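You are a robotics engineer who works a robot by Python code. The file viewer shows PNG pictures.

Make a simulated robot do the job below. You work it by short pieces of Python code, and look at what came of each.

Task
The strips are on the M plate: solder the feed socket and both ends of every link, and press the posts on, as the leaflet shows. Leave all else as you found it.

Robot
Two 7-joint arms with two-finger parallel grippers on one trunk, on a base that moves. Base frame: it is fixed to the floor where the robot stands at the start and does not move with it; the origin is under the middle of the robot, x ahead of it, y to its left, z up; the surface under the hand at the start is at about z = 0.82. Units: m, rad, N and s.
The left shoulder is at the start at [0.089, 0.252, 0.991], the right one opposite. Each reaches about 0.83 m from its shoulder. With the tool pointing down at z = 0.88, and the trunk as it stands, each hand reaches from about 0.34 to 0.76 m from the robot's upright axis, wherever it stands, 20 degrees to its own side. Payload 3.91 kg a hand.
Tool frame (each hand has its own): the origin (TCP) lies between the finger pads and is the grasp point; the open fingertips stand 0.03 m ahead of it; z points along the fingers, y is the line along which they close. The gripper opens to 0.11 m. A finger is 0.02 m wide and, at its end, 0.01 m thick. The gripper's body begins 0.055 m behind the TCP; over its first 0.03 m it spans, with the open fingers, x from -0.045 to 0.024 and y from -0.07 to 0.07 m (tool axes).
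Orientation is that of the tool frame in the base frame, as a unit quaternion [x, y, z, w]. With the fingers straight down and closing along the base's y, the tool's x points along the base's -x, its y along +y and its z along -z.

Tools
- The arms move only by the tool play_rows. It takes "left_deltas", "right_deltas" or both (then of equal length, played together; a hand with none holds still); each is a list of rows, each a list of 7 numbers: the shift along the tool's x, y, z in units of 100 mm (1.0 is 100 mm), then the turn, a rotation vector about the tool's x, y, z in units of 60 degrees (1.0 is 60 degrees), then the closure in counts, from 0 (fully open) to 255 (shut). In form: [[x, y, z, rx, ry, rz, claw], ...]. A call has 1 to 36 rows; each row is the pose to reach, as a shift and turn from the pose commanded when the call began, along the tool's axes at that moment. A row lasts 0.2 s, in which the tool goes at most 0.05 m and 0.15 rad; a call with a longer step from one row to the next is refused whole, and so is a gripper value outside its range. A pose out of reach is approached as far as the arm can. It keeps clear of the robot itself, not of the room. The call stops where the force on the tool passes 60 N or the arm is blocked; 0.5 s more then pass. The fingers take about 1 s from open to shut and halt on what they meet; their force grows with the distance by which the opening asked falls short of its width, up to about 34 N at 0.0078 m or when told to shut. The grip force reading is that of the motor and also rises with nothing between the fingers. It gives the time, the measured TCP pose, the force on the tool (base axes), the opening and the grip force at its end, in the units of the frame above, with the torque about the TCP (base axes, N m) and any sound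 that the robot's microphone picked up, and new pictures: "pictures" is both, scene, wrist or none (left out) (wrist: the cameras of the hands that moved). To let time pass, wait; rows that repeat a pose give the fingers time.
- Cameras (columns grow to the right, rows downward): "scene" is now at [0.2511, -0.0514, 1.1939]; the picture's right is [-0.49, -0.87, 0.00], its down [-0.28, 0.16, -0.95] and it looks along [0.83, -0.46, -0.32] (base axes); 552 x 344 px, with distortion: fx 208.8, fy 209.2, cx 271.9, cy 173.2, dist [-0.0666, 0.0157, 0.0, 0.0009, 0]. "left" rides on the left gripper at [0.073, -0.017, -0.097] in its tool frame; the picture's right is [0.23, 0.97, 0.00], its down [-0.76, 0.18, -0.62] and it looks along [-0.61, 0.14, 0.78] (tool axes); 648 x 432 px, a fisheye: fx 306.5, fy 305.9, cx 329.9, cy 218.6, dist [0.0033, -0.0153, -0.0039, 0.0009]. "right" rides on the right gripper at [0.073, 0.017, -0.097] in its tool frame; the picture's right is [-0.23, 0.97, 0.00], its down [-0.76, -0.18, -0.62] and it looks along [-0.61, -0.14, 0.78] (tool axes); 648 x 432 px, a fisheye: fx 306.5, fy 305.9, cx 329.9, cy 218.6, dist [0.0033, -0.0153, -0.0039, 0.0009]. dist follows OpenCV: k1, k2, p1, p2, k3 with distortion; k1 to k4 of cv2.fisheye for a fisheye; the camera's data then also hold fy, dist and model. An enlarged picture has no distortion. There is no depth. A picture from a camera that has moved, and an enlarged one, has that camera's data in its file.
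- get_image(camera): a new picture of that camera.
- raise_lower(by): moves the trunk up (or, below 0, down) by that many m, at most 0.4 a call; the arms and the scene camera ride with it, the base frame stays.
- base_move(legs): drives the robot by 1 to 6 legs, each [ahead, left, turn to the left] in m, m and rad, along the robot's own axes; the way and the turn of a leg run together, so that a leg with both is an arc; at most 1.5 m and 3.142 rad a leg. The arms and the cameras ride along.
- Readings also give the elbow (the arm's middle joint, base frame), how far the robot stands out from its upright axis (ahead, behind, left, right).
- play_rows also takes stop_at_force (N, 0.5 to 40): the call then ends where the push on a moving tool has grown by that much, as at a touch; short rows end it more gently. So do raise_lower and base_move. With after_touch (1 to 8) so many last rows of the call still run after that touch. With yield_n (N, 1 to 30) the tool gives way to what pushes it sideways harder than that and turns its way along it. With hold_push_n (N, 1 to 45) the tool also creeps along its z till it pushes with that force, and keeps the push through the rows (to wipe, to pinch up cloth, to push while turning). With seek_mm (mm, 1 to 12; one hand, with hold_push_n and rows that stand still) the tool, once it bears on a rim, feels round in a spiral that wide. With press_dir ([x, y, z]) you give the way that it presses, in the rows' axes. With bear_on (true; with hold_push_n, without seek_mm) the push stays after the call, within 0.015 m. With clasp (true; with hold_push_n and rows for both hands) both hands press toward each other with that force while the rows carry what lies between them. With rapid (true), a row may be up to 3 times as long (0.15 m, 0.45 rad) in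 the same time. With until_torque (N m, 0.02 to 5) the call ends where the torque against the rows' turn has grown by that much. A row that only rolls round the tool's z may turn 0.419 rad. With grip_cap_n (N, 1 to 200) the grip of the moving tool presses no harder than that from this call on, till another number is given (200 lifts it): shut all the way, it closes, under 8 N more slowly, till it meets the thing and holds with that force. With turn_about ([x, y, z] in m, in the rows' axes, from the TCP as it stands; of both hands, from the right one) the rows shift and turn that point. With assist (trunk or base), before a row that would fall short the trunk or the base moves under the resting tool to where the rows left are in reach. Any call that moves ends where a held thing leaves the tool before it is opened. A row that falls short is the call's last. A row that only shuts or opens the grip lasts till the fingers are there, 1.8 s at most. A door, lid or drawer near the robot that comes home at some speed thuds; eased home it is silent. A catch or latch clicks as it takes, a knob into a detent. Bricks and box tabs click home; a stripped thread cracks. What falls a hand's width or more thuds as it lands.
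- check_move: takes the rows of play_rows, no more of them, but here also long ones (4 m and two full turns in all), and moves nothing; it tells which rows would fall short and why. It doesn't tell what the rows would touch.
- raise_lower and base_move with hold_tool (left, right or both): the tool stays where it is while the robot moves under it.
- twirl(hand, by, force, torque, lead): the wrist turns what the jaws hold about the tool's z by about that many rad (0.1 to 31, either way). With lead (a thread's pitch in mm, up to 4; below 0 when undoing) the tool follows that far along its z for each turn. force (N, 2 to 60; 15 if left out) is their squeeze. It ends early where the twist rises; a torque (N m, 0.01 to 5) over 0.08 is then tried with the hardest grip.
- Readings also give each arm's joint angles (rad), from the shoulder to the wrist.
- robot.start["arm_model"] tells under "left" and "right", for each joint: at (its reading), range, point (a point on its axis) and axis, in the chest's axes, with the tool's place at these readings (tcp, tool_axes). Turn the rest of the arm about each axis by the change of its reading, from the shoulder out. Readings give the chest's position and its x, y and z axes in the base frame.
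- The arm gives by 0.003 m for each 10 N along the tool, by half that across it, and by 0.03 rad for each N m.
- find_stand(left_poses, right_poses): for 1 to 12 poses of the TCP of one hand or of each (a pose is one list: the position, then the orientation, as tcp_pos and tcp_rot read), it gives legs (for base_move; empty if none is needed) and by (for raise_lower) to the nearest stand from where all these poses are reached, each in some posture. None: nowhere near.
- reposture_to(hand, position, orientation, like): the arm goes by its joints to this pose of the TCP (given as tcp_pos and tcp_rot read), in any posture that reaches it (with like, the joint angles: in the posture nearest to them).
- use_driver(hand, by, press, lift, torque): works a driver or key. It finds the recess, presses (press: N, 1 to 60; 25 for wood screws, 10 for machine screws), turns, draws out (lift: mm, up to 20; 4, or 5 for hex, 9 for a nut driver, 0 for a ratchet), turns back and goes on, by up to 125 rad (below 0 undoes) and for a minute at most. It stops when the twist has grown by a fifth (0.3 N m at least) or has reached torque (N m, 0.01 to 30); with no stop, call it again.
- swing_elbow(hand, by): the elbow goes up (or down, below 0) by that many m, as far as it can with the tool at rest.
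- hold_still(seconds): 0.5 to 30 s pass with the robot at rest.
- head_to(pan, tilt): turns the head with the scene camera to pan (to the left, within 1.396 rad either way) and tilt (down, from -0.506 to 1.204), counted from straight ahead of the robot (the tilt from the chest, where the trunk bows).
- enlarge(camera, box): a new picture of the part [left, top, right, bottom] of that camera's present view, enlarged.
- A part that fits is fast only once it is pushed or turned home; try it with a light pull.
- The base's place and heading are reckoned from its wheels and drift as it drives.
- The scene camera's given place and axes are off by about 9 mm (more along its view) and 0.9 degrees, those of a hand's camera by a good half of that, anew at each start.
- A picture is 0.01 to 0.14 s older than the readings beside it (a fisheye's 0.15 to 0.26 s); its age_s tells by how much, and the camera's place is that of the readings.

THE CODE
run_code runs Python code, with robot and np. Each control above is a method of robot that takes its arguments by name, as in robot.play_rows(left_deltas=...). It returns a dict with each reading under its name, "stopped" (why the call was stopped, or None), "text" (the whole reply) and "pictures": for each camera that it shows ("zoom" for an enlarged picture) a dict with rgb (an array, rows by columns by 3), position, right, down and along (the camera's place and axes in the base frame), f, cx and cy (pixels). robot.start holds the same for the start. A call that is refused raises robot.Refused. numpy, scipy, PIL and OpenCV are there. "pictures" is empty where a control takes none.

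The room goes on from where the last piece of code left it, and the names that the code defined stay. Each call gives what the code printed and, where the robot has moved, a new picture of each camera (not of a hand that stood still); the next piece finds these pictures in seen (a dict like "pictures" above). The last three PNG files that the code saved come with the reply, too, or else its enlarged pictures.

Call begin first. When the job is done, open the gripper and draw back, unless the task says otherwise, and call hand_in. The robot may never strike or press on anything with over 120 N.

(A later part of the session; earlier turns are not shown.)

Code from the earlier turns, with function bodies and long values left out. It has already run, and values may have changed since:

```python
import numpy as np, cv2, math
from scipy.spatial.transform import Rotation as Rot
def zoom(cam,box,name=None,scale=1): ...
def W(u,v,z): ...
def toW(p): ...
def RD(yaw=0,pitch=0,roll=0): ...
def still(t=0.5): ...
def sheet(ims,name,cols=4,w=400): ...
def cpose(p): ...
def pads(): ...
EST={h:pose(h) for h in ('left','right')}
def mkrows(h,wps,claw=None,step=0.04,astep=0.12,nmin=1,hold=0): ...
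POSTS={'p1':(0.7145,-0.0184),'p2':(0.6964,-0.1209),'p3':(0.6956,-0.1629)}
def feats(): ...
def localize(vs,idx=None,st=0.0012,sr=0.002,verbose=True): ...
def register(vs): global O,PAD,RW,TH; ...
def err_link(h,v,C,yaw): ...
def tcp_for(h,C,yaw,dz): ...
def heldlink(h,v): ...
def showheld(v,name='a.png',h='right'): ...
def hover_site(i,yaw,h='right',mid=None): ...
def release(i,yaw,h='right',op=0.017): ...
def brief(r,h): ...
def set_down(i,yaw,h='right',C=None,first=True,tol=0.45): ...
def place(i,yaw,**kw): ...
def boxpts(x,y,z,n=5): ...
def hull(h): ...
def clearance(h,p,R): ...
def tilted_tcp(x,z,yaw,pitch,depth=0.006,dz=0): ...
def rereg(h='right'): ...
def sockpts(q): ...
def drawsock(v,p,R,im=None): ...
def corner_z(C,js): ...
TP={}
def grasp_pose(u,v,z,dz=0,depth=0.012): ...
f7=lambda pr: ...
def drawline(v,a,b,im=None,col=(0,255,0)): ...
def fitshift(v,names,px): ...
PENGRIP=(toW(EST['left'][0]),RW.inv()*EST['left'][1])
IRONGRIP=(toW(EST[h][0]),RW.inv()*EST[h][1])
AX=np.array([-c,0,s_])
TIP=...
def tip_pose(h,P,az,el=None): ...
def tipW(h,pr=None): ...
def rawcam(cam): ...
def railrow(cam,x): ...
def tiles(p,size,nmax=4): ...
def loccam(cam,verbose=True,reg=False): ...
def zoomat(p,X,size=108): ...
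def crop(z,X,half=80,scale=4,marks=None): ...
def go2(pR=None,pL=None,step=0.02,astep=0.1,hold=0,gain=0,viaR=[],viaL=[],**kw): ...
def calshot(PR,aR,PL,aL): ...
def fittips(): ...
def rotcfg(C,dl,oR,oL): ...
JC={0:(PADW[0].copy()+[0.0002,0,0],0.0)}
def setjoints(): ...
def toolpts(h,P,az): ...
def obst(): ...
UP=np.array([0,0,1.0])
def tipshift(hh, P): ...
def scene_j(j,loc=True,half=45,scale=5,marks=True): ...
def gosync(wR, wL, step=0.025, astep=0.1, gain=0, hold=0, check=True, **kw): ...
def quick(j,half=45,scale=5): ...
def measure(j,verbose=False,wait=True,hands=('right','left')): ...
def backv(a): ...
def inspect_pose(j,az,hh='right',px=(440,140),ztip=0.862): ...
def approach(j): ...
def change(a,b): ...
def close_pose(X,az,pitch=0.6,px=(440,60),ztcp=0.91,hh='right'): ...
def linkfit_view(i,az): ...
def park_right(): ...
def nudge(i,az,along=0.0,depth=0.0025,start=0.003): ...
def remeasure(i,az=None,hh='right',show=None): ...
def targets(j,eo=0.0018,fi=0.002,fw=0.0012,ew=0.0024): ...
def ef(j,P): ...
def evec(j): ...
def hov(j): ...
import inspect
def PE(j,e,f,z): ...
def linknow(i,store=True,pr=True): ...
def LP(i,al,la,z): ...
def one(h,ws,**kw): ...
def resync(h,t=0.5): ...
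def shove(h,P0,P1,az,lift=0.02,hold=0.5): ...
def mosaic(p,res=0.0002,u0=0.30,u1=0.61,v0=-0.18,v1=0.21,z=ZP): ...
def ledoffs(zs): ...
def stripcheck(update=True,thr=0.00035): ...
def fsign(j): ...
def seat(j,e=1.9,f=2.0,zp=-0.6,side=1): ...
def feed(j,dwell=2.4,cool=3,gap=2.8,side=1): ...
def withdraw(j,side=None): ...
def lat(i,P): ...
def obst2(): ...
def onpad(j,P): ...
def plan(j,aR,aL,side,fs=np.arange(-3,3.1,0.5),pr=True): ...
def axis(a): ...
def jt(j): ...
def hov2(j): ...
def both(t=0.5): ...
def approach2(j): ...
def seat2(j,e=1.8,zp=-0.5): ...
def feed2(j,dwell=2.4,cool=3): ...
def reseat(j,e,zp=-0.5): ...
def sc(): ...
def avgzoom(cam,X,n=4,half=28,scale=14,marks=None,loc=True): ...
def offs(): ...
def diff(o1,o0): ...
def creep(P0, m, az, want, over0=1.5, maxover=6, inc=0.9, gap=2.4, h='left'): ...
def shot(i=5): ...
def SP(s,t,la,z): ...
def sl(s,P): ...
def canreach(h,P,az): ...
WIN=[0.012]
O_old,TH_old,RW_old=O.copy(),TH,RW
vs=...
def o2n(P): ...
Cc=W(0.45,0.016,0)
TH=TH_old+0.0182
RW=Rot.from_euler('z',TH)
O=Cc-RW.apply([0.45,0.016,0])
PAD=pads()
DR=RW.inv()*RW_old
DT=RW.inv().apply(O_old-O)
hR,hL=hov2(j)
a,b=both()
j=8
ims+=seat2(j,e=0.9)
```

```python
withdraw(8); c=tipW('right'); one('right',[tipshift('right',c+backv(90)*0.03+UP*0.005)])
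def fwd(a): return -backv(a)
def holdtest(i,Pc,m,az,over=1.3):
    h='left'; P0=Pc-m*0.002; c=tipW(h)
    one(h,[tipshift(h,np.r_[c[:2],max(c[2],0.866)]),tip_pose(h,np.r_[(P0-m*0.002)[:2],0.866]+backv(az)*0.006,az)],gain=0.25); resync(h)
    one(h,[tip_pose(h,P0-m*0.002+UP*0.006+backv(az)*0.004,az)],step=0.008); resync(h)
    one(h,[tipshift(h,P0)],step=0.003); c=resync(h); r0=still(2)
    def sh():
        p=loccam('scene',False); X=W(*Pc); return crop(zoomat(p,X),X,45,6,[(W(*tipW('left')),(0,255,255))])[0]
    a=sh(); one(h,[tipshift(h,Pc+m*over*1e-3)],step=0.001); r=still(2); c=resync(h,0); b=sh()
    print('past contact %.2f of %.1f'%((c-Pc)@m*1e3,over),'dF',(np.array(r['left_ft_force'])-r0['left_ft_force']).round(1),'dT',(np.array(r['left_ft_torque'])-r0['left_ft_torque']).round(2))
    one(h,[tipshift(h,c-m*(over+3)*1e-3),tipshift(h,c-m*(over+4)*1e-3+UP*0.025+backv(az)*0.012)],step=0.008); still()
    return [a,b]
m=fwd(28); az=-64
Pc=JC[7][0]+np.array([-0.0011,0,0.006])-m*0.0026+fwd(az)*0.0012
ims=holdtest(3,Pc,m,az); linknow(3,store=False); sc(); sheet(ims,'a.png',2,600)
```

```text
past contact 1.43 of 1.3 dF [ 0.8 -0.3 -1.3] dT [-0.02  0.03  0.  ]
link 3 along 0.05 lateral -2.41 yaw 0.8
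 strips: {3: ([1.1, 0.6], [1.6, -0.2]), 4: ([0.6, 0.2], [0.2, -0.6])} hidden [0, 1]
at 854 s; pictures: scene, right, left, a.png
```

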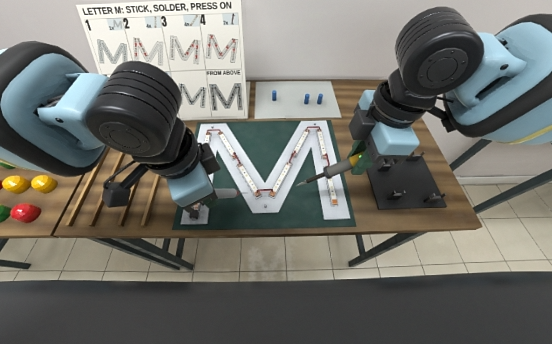

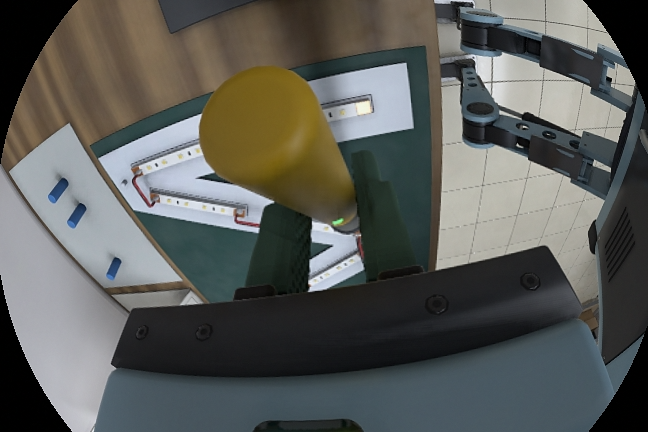

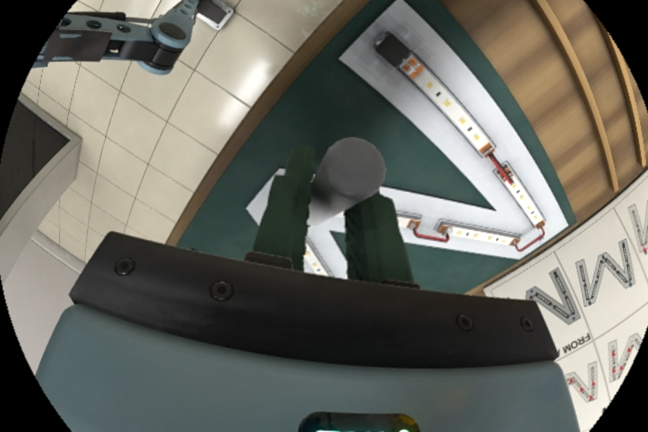

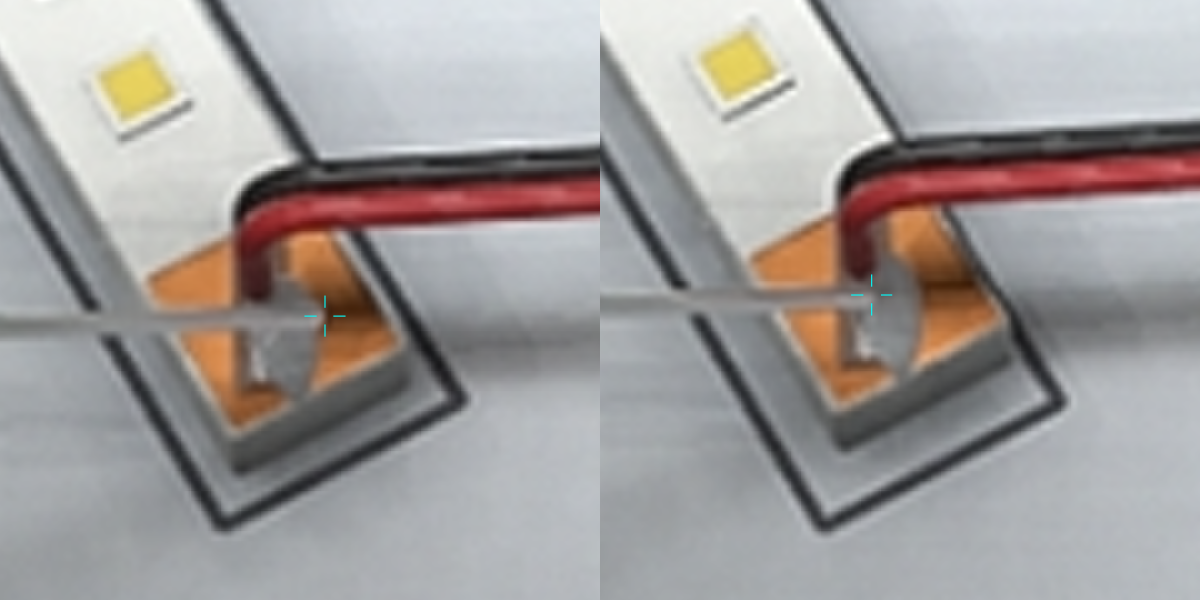

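```python
linknow(3); linknow(2)
m=np.array([-1.,0,0]); az=-90
Pc=JC[7][0]+np.array([0.0037,-0.003,0.006])
ims=holdtest(3,Pc,m,az,over=1.5); linknow(3); sc(); sheet(ims,'a.png',2,600)
```

```text
link 3 along 0.18 lateral -1.63 yaw 3.1
link 2 along 0.51 lateral -1.11 yaw -0.9
past contact 1.45 of 1.5 dF [-0.6  0.2 -0.5] dT [ 0.03 -0.01  0.04]
link 3 along 0.21 lateral -1.61 yaw 3.1
 strips: {3: ([1.1, 0.6], [1.5, -0.1]), 4: ([0.6, 0.2], [0.2, -0.6])} hidden [1]
at 866 s; pictures: scene, left, a.png
```

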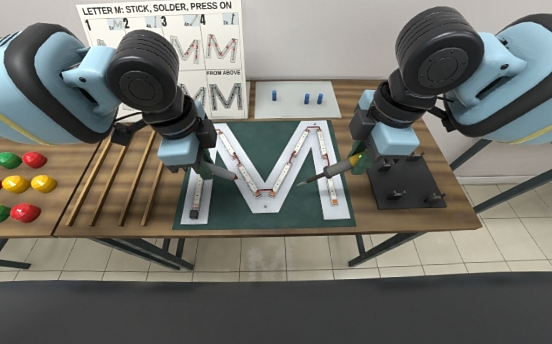

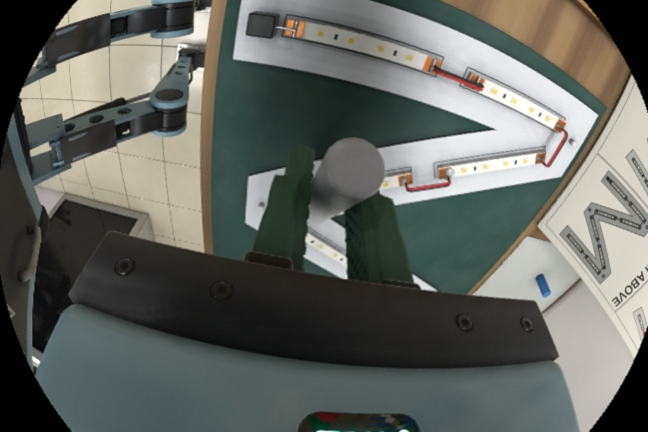

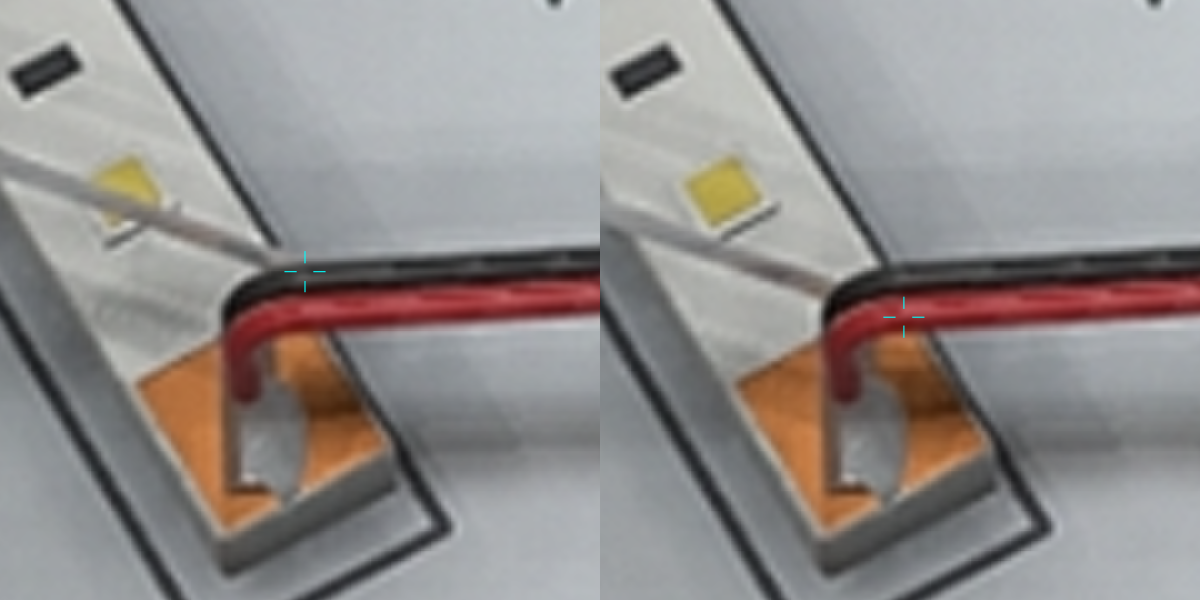

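```python
ims=holdtest(3,Pc+m*0.0005,m,az,over=2.6); linknow(3); sc(); sheet(ims,'a.png',2,600)
```

```text
past contact 2.83 of 2.6 dF [-0.6  1.2 -0.6] dT [ 0.05 -0.05  0.  ]
link 3 along 0.38 lateral 0.28 yaw 2.6
 strips: {4: ([0.7, 0.3], [0.2, -0.5])} hidden [1]
at 877 s; pictures: scene, a.png
```

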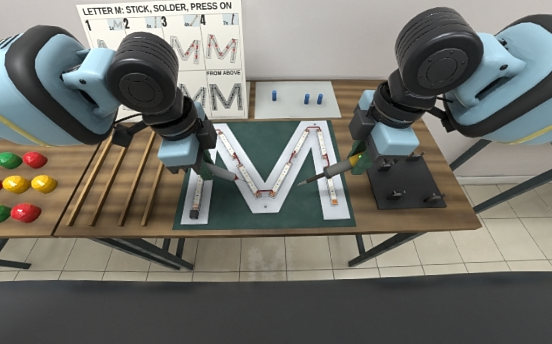

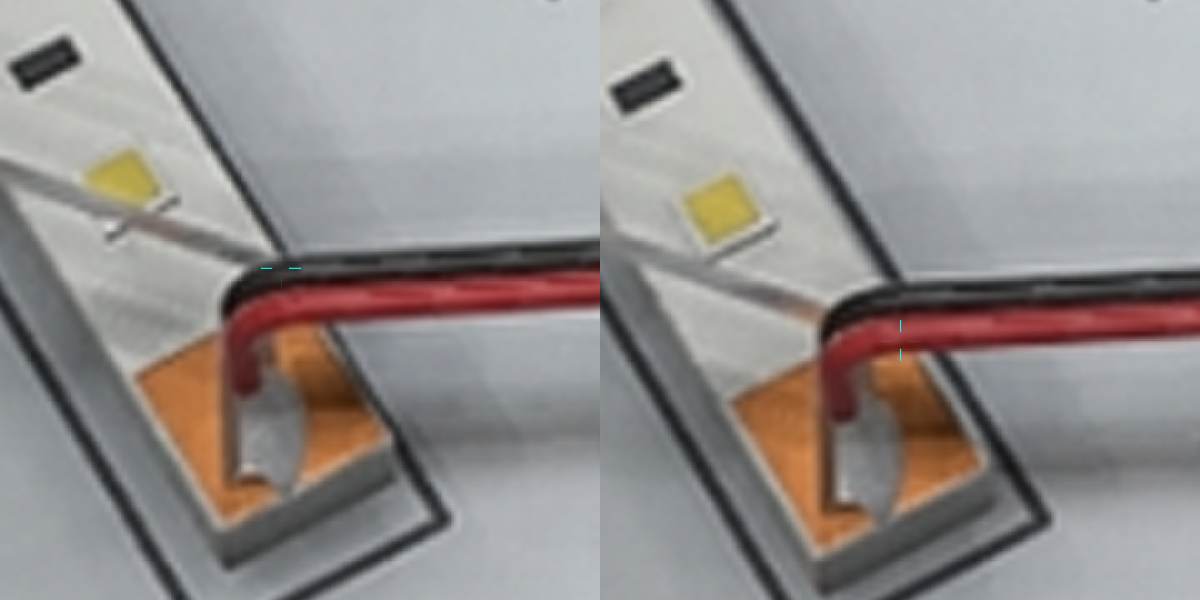

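```python
h='left'; s=2; az=-66; c=tipW(h)
one(h,[tipshift(h,np.r_[c[:2],0.87]),tip_pose(h,SP(s,0,16,36),az)],gain=0.25); resync(h)
x,a=linknow(3); linknow(2); print(offs()[3])
one(h,[tip_pose(h,SP(s,0,12,6),az)],step=0.008); resync(h)
one(h,[tipshift(h,SP(s,0,9.5,0))],step=0.003); resync(h)
one(h,[tipshift(h,SP(s,0,7.2,-4.0))],step=0.003); c=resync(h); print(sl(s,c)); r0=still(3); o0=offs()
one(h,[tipshift(h,SP(s,0,6.0-1.0,-1.6))],step=0.001); r=still(3); c=resync(h,0)
print(sl(s,c),np.array(r['left_ft_force'])-r0['left_ft_force'],np.array(r['left_ft_torque'])-r0['left_ft_torque'],diff(offs(),o0))
p=loccam('scene',True); X=W(*SP(s,0,0,0)); sheet([a,crop(zoomat(p,X),X,55,5,[(W(*tipW('left')),(0,255,255))])[0]],'a.png',2,600)
```

```text
link 3 along 0.25 lateral -0.56 yaw -0.1
link 2 along 0.83 lateral -0.99 yaw -1.1
(array([-0.0001,  0.    ]), array([-0.0001,  0.    ]))
[-0.24  7.06 -4.41]
[-0.02  5.88 -1.73] [-0.2  2.4  0.9] [0.18 0.01 0.03] {}
   loc n 53 shift mm [ 1.09  0.03 -0.83] rot mrad [ 0.1 -1.5  4.5] res 0.31
at 892 s; pictures: scene, left, a.png
```

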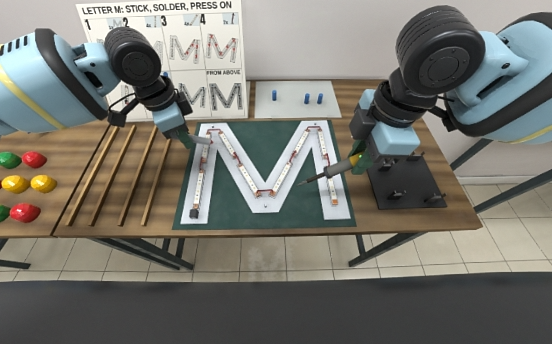

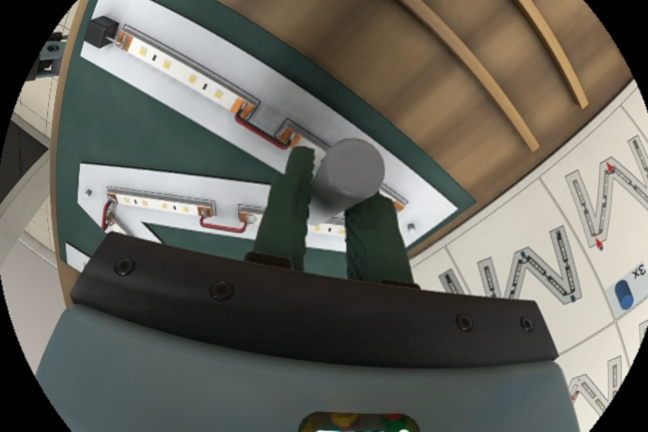

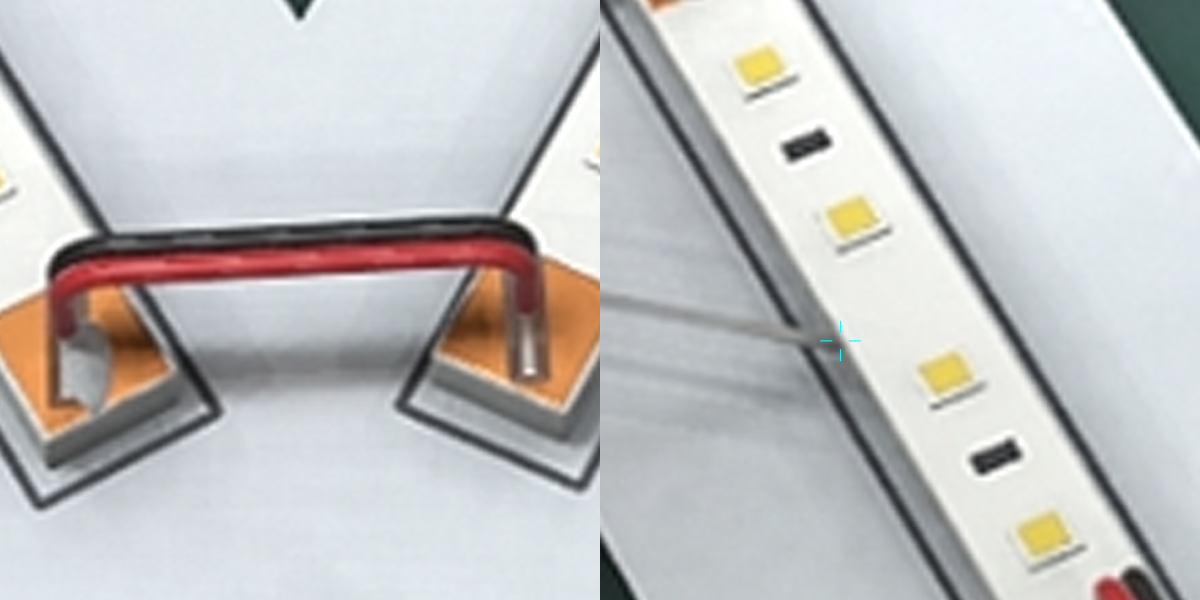

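```python
one(h,[tipshift(h,SP(2,0,9.5,-1.0)),tipshift(h,SP(2,0,14,10)),tipshift(h,SP(2,0,20,45))],step=0.008); still()
def rereg_plate():
    # the plate has slid; the base has not moved. Off-plate things keep their place through DR, DT
    global O,TH,RW,PAD,DR,DT
    O1,RW1=O.copy(),RW; p=rawcam('scene'); vs=[zoom('scene',b) for b in tiles(p,92,5)]; x=localize(vs,st=0.003,sr=0.01)
    c=np.array(cpose(p)[0]); Rz=Rot.from_euler('z',-x[5]); base=RW.apply([0.0011,-0.0005,0])
    O=c+Rz.apply(O-(c+np.r_[x[:2],0]-base)); O[2]=0; TH=TH-x[5]; RW=Rot.from_euler('z',TH); PAD=pads()
    A=RW.inv()*RW1; DT=A.apply(DT)+RW.inv().apply(O1-O); DR=A*DR
rereg_plate()
for cam in ('scene','left','right'): loccam(cam,True)
print(o2n([0.371,-0.287,0.866]))
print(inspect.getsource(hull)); print(TIP, AX); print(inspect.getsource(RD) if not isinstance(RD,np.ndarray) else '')
def presspose(s,t=0,az=None,pitch=47,z=0.0,h='left'):
    R=RD(np.radians(az),np.radians(pitch)); low=np.array([0.01,0,0.03]); X=W(*SP(s,t,0,z*1e3)); return X-R.apply(low),R
p,R=presspose(3,0,-62,z=0.03); print(toW(p),tipW('left',(p,R)),clearance('left',p,R))
print(robot.check_move(left_deltas=mkrows('left',[(p,R),presspose(3,0,-62,z=-0.003)],None,0.035,0.12,1,0))['text'])
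```

```text
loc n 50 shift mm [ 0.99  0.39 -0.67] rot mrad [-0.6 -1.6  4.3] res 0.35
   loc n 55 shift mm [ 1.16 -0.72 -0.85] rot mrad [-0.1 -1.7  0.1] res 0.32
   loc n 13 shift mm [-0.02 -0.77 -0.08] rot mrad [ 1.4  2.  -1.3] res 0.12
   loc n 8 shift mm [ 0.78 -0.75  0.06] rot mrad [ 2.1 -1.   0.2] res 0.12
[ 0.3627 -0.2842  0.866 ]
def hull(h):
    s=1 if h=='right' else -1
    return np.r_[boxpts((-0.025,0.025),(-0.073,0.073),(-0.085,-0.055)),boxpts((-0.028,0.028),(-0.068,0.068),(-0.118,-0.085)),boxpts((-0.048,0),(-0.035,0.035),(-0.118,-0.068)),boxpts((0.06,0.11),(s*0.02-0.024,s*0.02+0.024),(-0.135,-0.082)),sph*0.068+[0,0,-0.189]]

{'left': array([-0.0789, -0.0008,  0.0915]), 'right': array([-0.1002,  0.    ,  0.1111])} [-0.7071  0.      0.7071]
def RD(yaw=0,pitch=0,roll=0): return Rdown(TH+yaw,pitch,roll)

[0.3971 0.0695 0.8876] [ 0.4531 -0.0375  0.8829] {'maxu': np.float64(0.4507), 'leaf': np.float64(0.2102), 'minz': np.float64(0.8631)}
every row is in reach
at 894 s; pictures: scene, left, 4081_zoom.png, 4082_zoom.png, 4084_zoom.png
```

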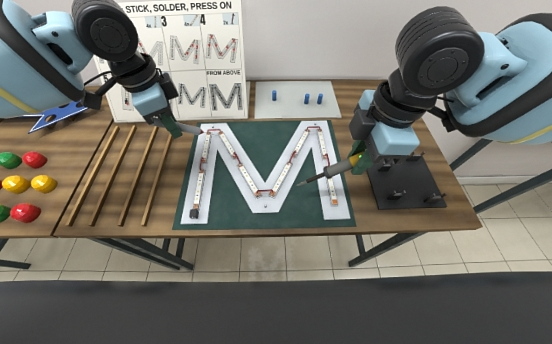

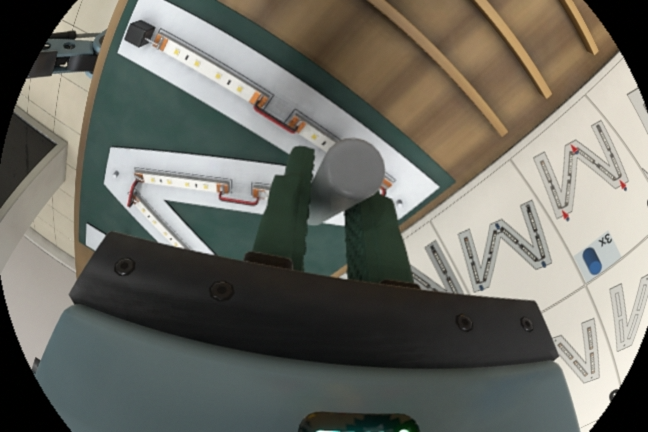

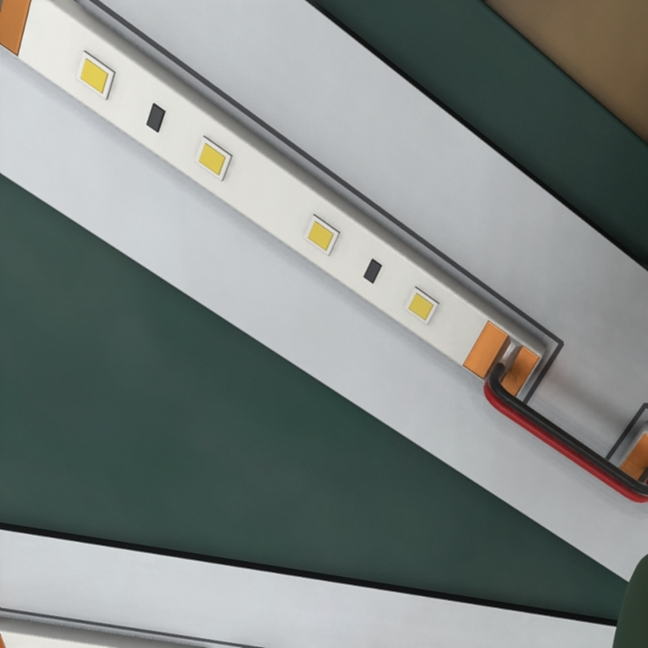

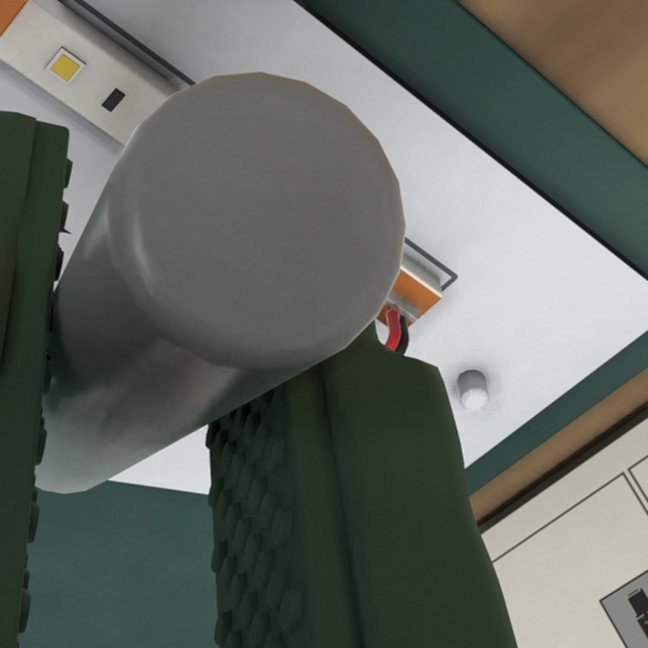

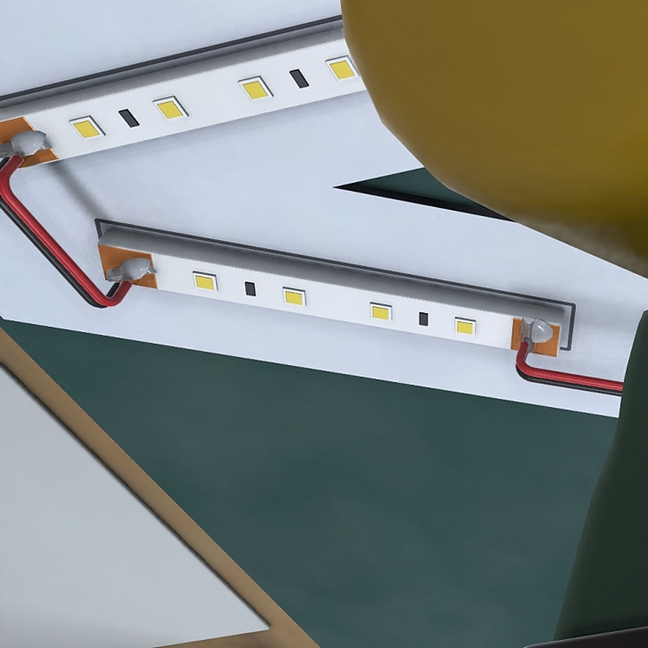

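```python
for az in (-120,-90,-60,-30,0):
    for el in (65,75,85):
        ps=[tip_pose('left',SP(3,0,0,z),az,np.radians(el)) for z in (40,-3)]
        t=robot.check_move(left_deltas=mkrows('left',ps,None,0.035,0.12,1,0))['text']; print(az,el,t[:110].replace('\n',' '))
```

```text
-120 65 every row is in reach
-120 75 every row is in reach
-120 85 every row is in reach
-90 65 every row is in reach
-90 75 every row is in reach
-90 85 every row is in reach
-60 65 every row is in reach
-60 75 every row is in reach
-60 85 every row is in reach
-30 65 every row is in reach
-30 75 every row is in reach
-30 85 every row is in reach
0 65 every row is in reach
0 75 every row is in reach
0 85 every row is in reach
at 894 s; pictures: scene
```

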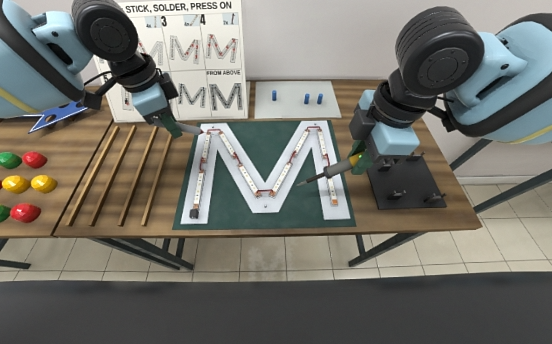

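```python
one('right',[tip_pose('right',(0.42,-0.27,0.90),80)],gain=0.25)
def wirepress(s,t=0,F=6,az=-90,el=85,hold=2.0):
    h='left'; e=np.radians(el); c=tipW(h)
    one(h,[tipshift(h,np.r_[c[:2],max(c[2],0.87)]),tip_pose(h,SP(s,t,0,40),az,e)],gain=0.25); resync(h)
    one(h,[tip_pose(h,SP(s,t,0,10),az,e)],step=0.01); resync(h)
    one(h,[tipshift(h,SP(s,t,0,2.5))],step=0.004); c=resync(h); print(sl(s,c)); r0=still(2); f0=np.array(r0['left_ft_force'])
    one(h,[tipshift(h,SP(s,t,0,0.3-F*0.25))],step=0.001,check=False); r=still(hold); print('F',(np.array(r['left_ft_force'])-f0).round(1),sl(s,resync(h,0)))
    return f0
f0=wirepress(3)
p=loccam('scene',False); X=W(*SP(3,0,0,0)); sheet([crop(zoomat(p,X),X,55,5,[(W(*tipW('left')),(0,255,255))])[0]],'a.png',1,600)
```

```text
[0.23 0.28 2.34]
F [0.5 0.3 3.7] [-0.15 -0.68  0.39]
at 908 s; pictures: scene, right, left, a.png
```

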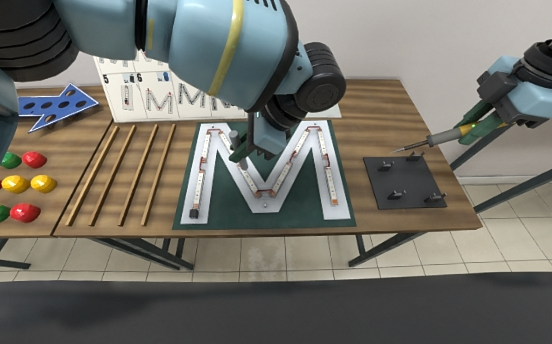

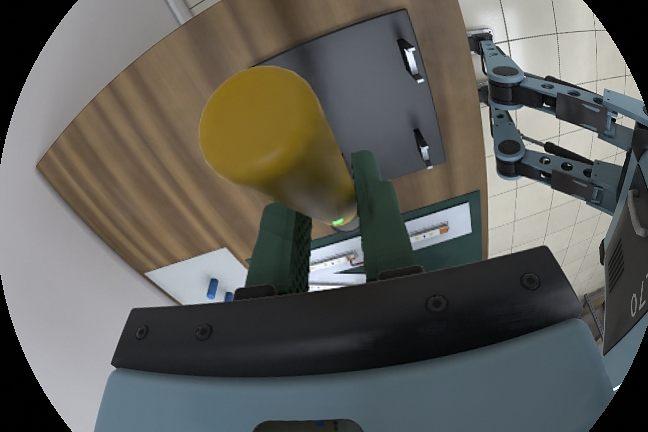

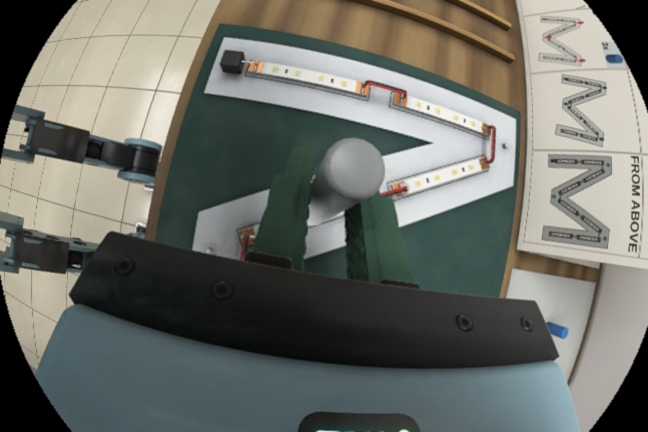

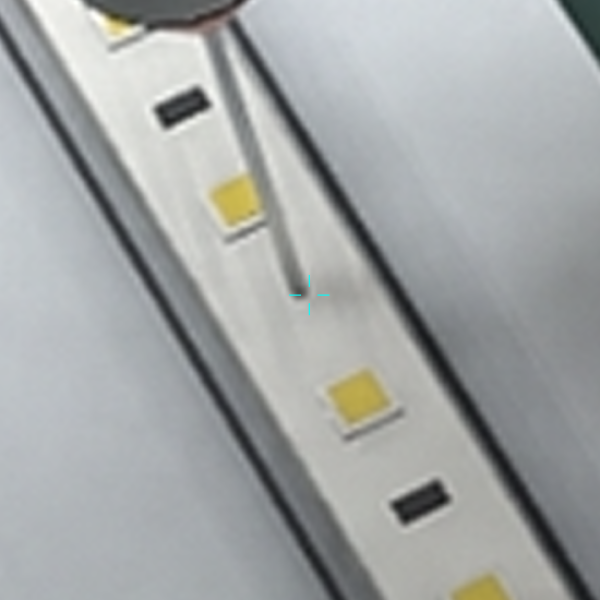

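```python
one(h,[tipshift(h,tipW(h)-UP*0.0013)],step=0.001,check=False); r=still(2.5); print('F',(np.array(r['left_ft_force'])-f0).round(1))
one(h,[tipshift(h,tipW(h)+UP*0.009)],step=0.004); resync(h)
def sidetest(s,side=1,over=1.0,t=0):
    h='left'
    one(h,[tipshift(h,SP(s,t,side*9,5))],step=0.005); resync(h)
    one(h,[tipshift(h,SP(s,t,side*7.8,-3))],step=0.003); c=resync(h); print('start',sl(s,c)); r0=still(2); o0=offs()
    one(h,[tipshift(h,SP(s,t,side*(6.0-over),-3))],step=0.001); r=still(2); c=resync(h,0)
    print('end',sl(s,c),'dF',(np.array(r['left_ft_force'])-r0['left_ft_force']).round(1),'dT',(np.array(r['left_ft_torque'])-r0['left_ft_torque']).round(2),diff(offs(),o0))
    one(h,[tipshift(h,SP(s,t,side*9.5,-2.5)),tipshift(h,SP(s,t,side*9.5,6))],step=0.004); resync(h); loccam('scene',True)
sidetest(3)
```

```text
F [-0.2  0.2  5.8]
start [-0.41  7.79 -3.38]
end [ 0.22  6.28 -3.27] dF [-1.8  2.7  1. ] dT [ 0.25  0.09 -0.01] {}
   loc n 40 shift mm [ 1.1  -1.07 -0.67] rot mrad [ 0.4 -1.5  0.5] res 0.22
at 922 s; pictures: scene, left, 4210_zoom.png, 4211_zoom.png, 4212_zoom.png
```

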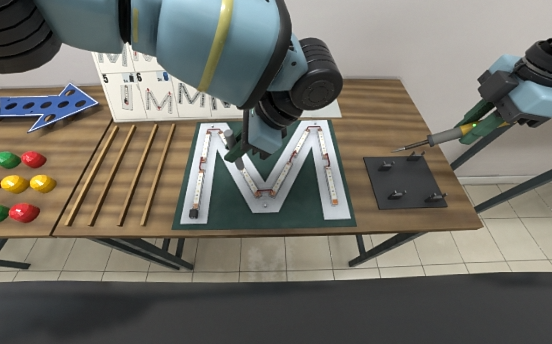

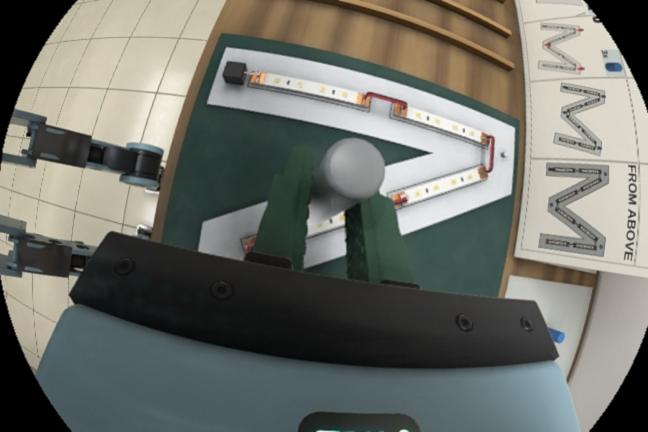

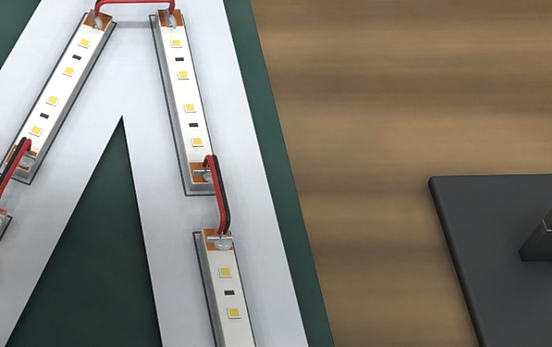

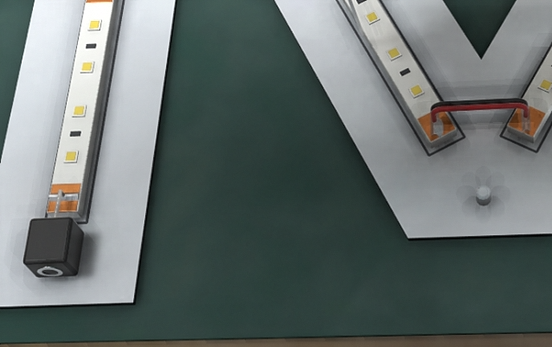

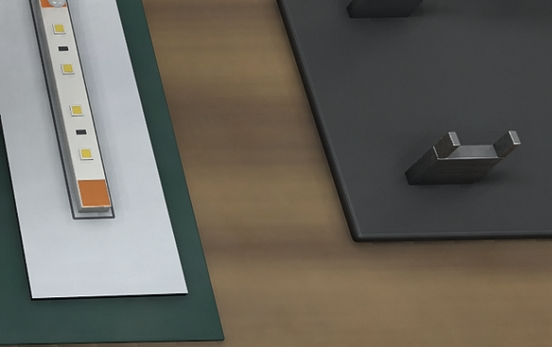

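```python
linknow(3); C7=JC[7][0].copy(); m=fwd(20)
one(h,[tipshift(h,np.r_[tipW(h)[:2],0.856]),tipshift(h,C7+[-0.008,-0.002,0.026])],step=0.015); resync(h)
one(h,[tipshift(h,C7+[-0.007,-0.002,0.012])],step=0.006); resync(h)
one(h,[tipshift(h,C7+[-0.0052,-0.0012,0.006])],step=0.003); c=resync(h); print(((c-C7)*1e3).round(2)); r0=still(2); o0=offs()
for k,du in enumerate((2.4,0.9,0.9)):
    one(h,[tipshift(h,tipW(h)+m*du*1e-3)],step=0.001); r=still(1.5); e=tipW(h); keep=EST[h]; c=resync(h,0); EST[h]=keep
    dT=np.array(r['left_ft_torque'])-r0['left_ft_torque']; d=diff(offs(),o0)
    print('cmd',((e-C7)*1e3).round(2),'at',((c-C7)*1e3).round(2),'dT',dT.round(2),d)
    if d or np.linalg.norm(dT)>0.11: break
one(h,[tipshift(h,tipW(h)-m*0.005),tipshift(h,tipW(h)-m*0.005+UP*0.025)],step=0.005); resync(h); linknow(3,store=False)
```

```text
link 3 along 0.19 lateral -0.40 yaw -0.0
[-5.85 -1.6   5.86]
cmd [-3.6  -0.78  5.86] at [-3.9  -0.77  5.98] dT [-0.03  0.09 -0.01] {}
cmd [-2.75 -0.47  5.86] at [-2.16 -0.33  6.53] dT [-0.05 -0.02  0.  ] {}
cmd [-1.91 -0.16  5.86] at [-1.13 -0.33  6.51] dT [-0.03  0.02 -0.01] {}
link 3 along -0.13 lateral -3.59 yaw 1.0
at 938 s; pictures: scene, left, 4324_zoom.png, 4325_zoom.png, 4326_zoom.png
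```

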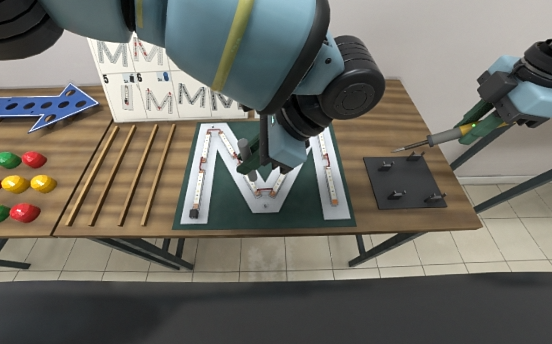

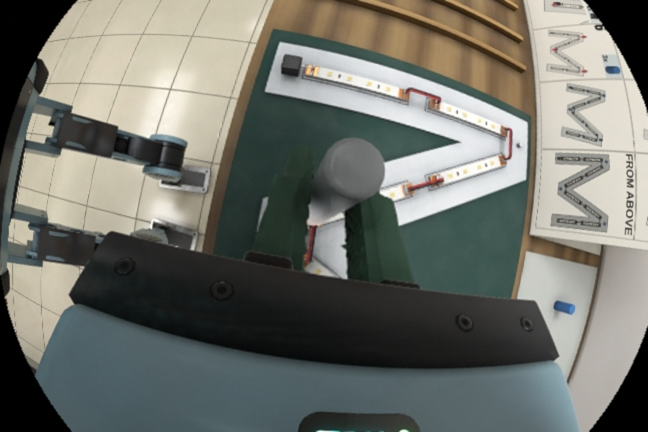

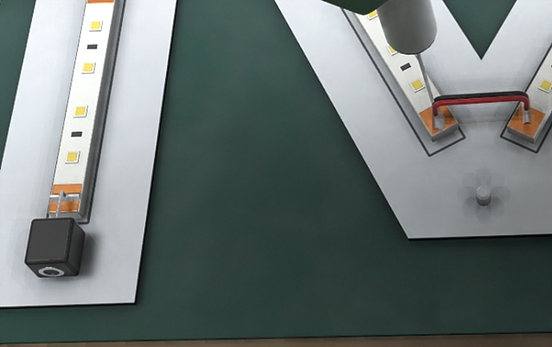

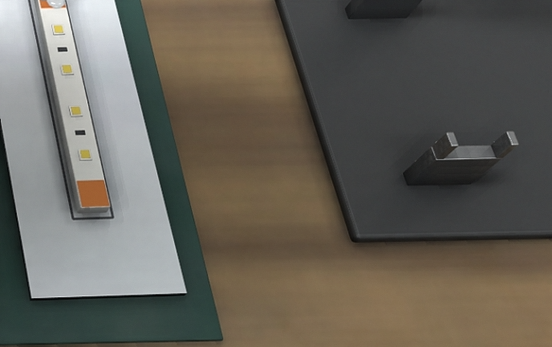

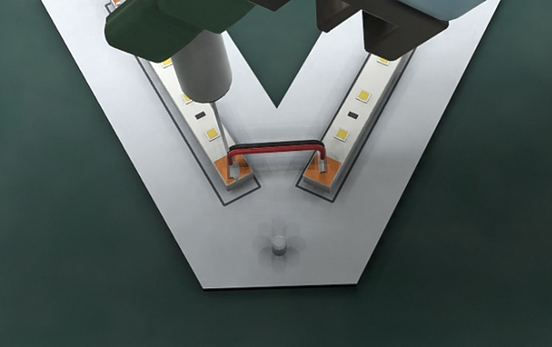

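```python
c=tipW(h); one(h,[tipshift(h,np.r_[c[:2],0.87]),tip_pose(h,(0.39,0.10,0.875),-90)],gain=0.25); still()
sc(); x,a=linknow(3); x,b=linknow(2); sheet([a,b],'a.png',2,600)
```

```text
strips: {3: ([2.0, 0.9], [2.6, -0.3]), 4: ([0.5, 0.2], [0.1, -0.6])} hidden []
link 3 along 0.14 lateral -2.28 yaw 5.4
link 2 along 0.21 lateral -0.74 yaw -1.4
at 941 s; pictures: scene, left, a.png
```

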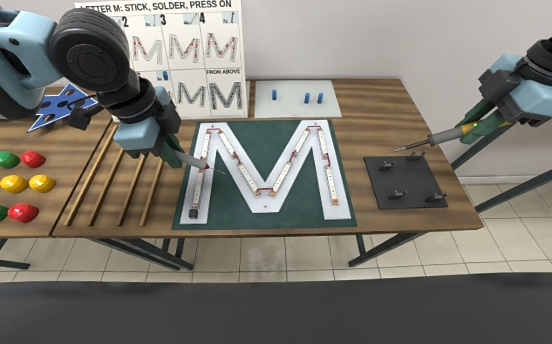

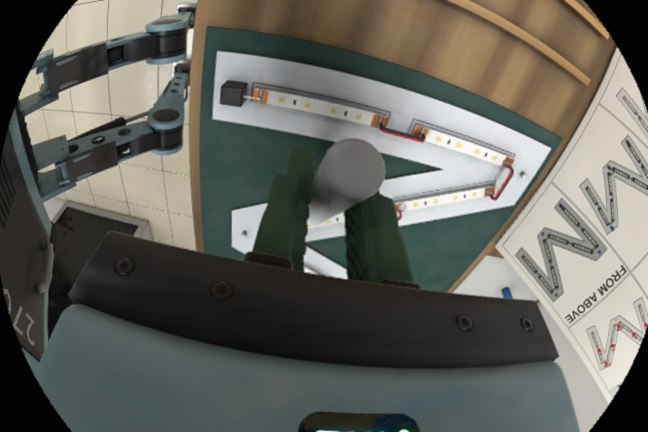

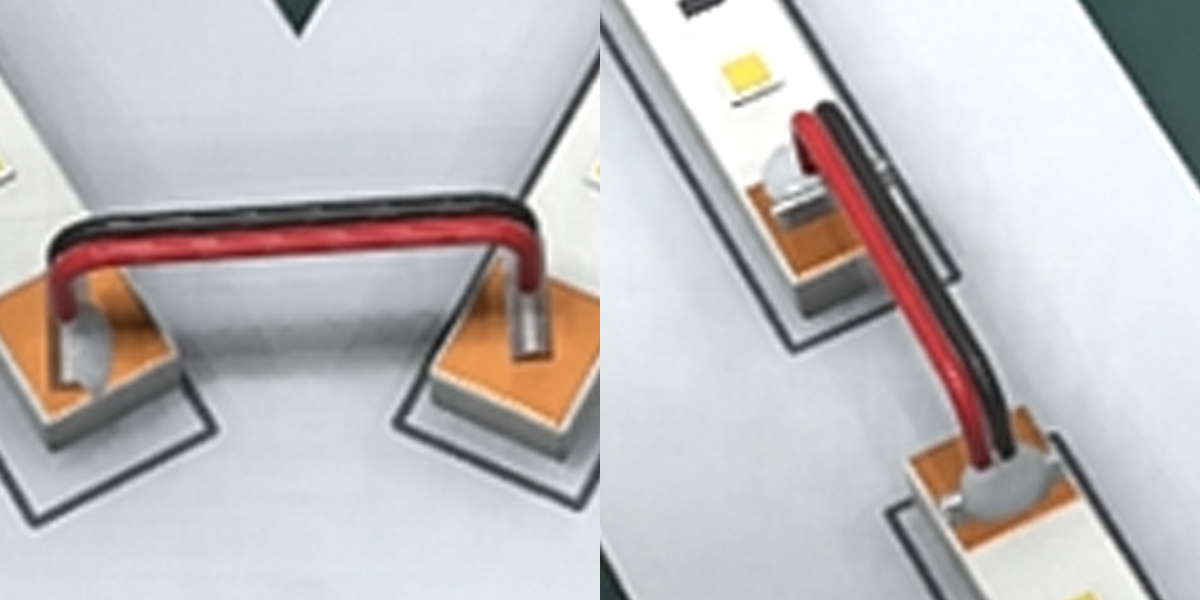

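```python
m=np.array([-1.,0,0]); az=-90
Pc=JC[7][0]+np.array([0.0032,-0.003,0.006])
ims=holdtest(3,Pc,m,az,over=3.5); c=tipW(h); one(h,[tip_pose(h,(0.39,0.10,0.875),-90)],gain=0.25); still()
o=sc(); print(o[3]); x,a=linknow(3); x,b=linknow(2); sheet([a,b],'a.png',2,600)
```

```text
past contact 2.76 of 3.5 dF [-0.5  0.2  0.1] dT [0.04 0.   0.  ]
 strips: {3: ([0.7, 0.4], [0.8, 0.1]), 4: ([0.5, 0.1], [0.1, -0.6])} hidden []
(array([0.0007, 0.0004]), array([0.0008, 0.0001]))
link 3 along 0.22 lateral -1.12 yaw 1.7
link 2 along 0.38 lateral -0.85 yaw -1.5
at 955 s; pictures: scene, a.png
```

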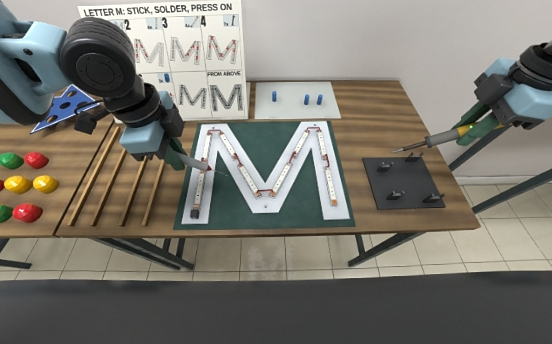

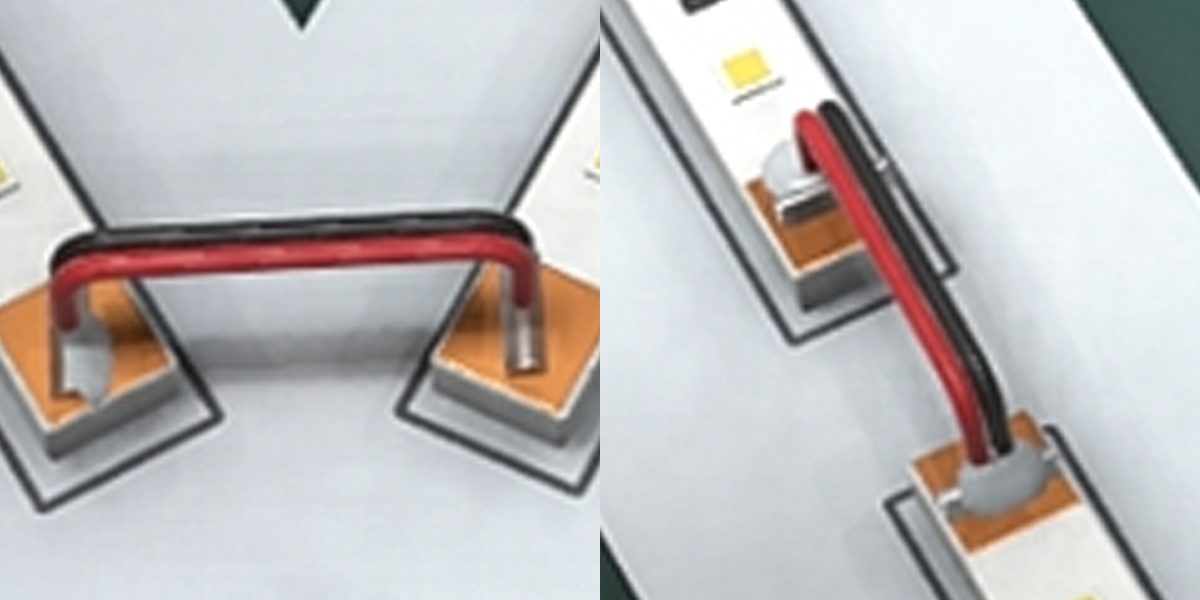

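```python
Pc=JC[7][0]+np.array([0.0032,-0.003,0.006])
ims=holdtest(3,Pc,m,az,over=2.2); c=tipW(h); one(h,[tip_pose(h,(0.39,0.10,0.875),-90)],gain=0.25); still()
o=sc(); print(o[3]); x,a=linknow(3); x,b=linknow(2)
e85=np.radians(85)
one(h,[tip_pose(h,SP(5,22,9,45),-90,e85)],gain=0.25); resync(h)
one(h,[tip_pose(h,SP(5,22,9,14),-90,e85)],step=0.01); resync(h)
sidetest(5,1,over=0.3,t=22)
```

```text
past contact 2.34 of 2.2 dF [-0.5 -0.1  0.1] dT [-0.01  0.05  0.01]
 strips: {3: ([-0.8, -0.4], [-1.1, 0.2]), 4: ([0.5, 0.1], [0.1, -0.6])} hidden []
(array([-0.0008, -0.0004]), array([-0.0011,  0.0002]))
link 3 along 0.29 lateral -0.11 yaw -1.8
link 2 along 0.58 lateral -0.99 yaw -1.5
Traceback (most recent call last):
  File "code157", line 5, in <module>
    one(h,[tip_pose(h,SP(5,22,9,45),-90,e85)],gain=0.25); resync(h)
    ~~~^^^^^^^^^^^^^^^^^^^^^^^^^^^^^^^^^^^^^^^^^^^^^^^^^
  File "code108", line 10, in one
    return gosync(ws,[None]*len(ws),**kw) if h=='right' else gosync([None]*len(ws),ws,**kw)
                                                             ~~~~~~^^^^^^^^^^^^^^^^^^^^^^^^
  File "code84", line 50, in gosync
    if 'every' not in c: raise Exception(c)
                         ^^^^^^^^^^^^^^^^^^
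Exception: left hand would fall short: row 10, 11, 12, 13 (row 10: the arm would meet the robot's body; short by 0.022 m and 0.052 rad; no clear posture reaches the last pose from here; it does with the base 0.0 m ahead and -0.2 to the left; with assist the robot looks for a place from which the rows are in reach)
at 968 s; pictures: scene, 4506_zoom.png, 4507_zoom.png, 4508_zoom.png
```

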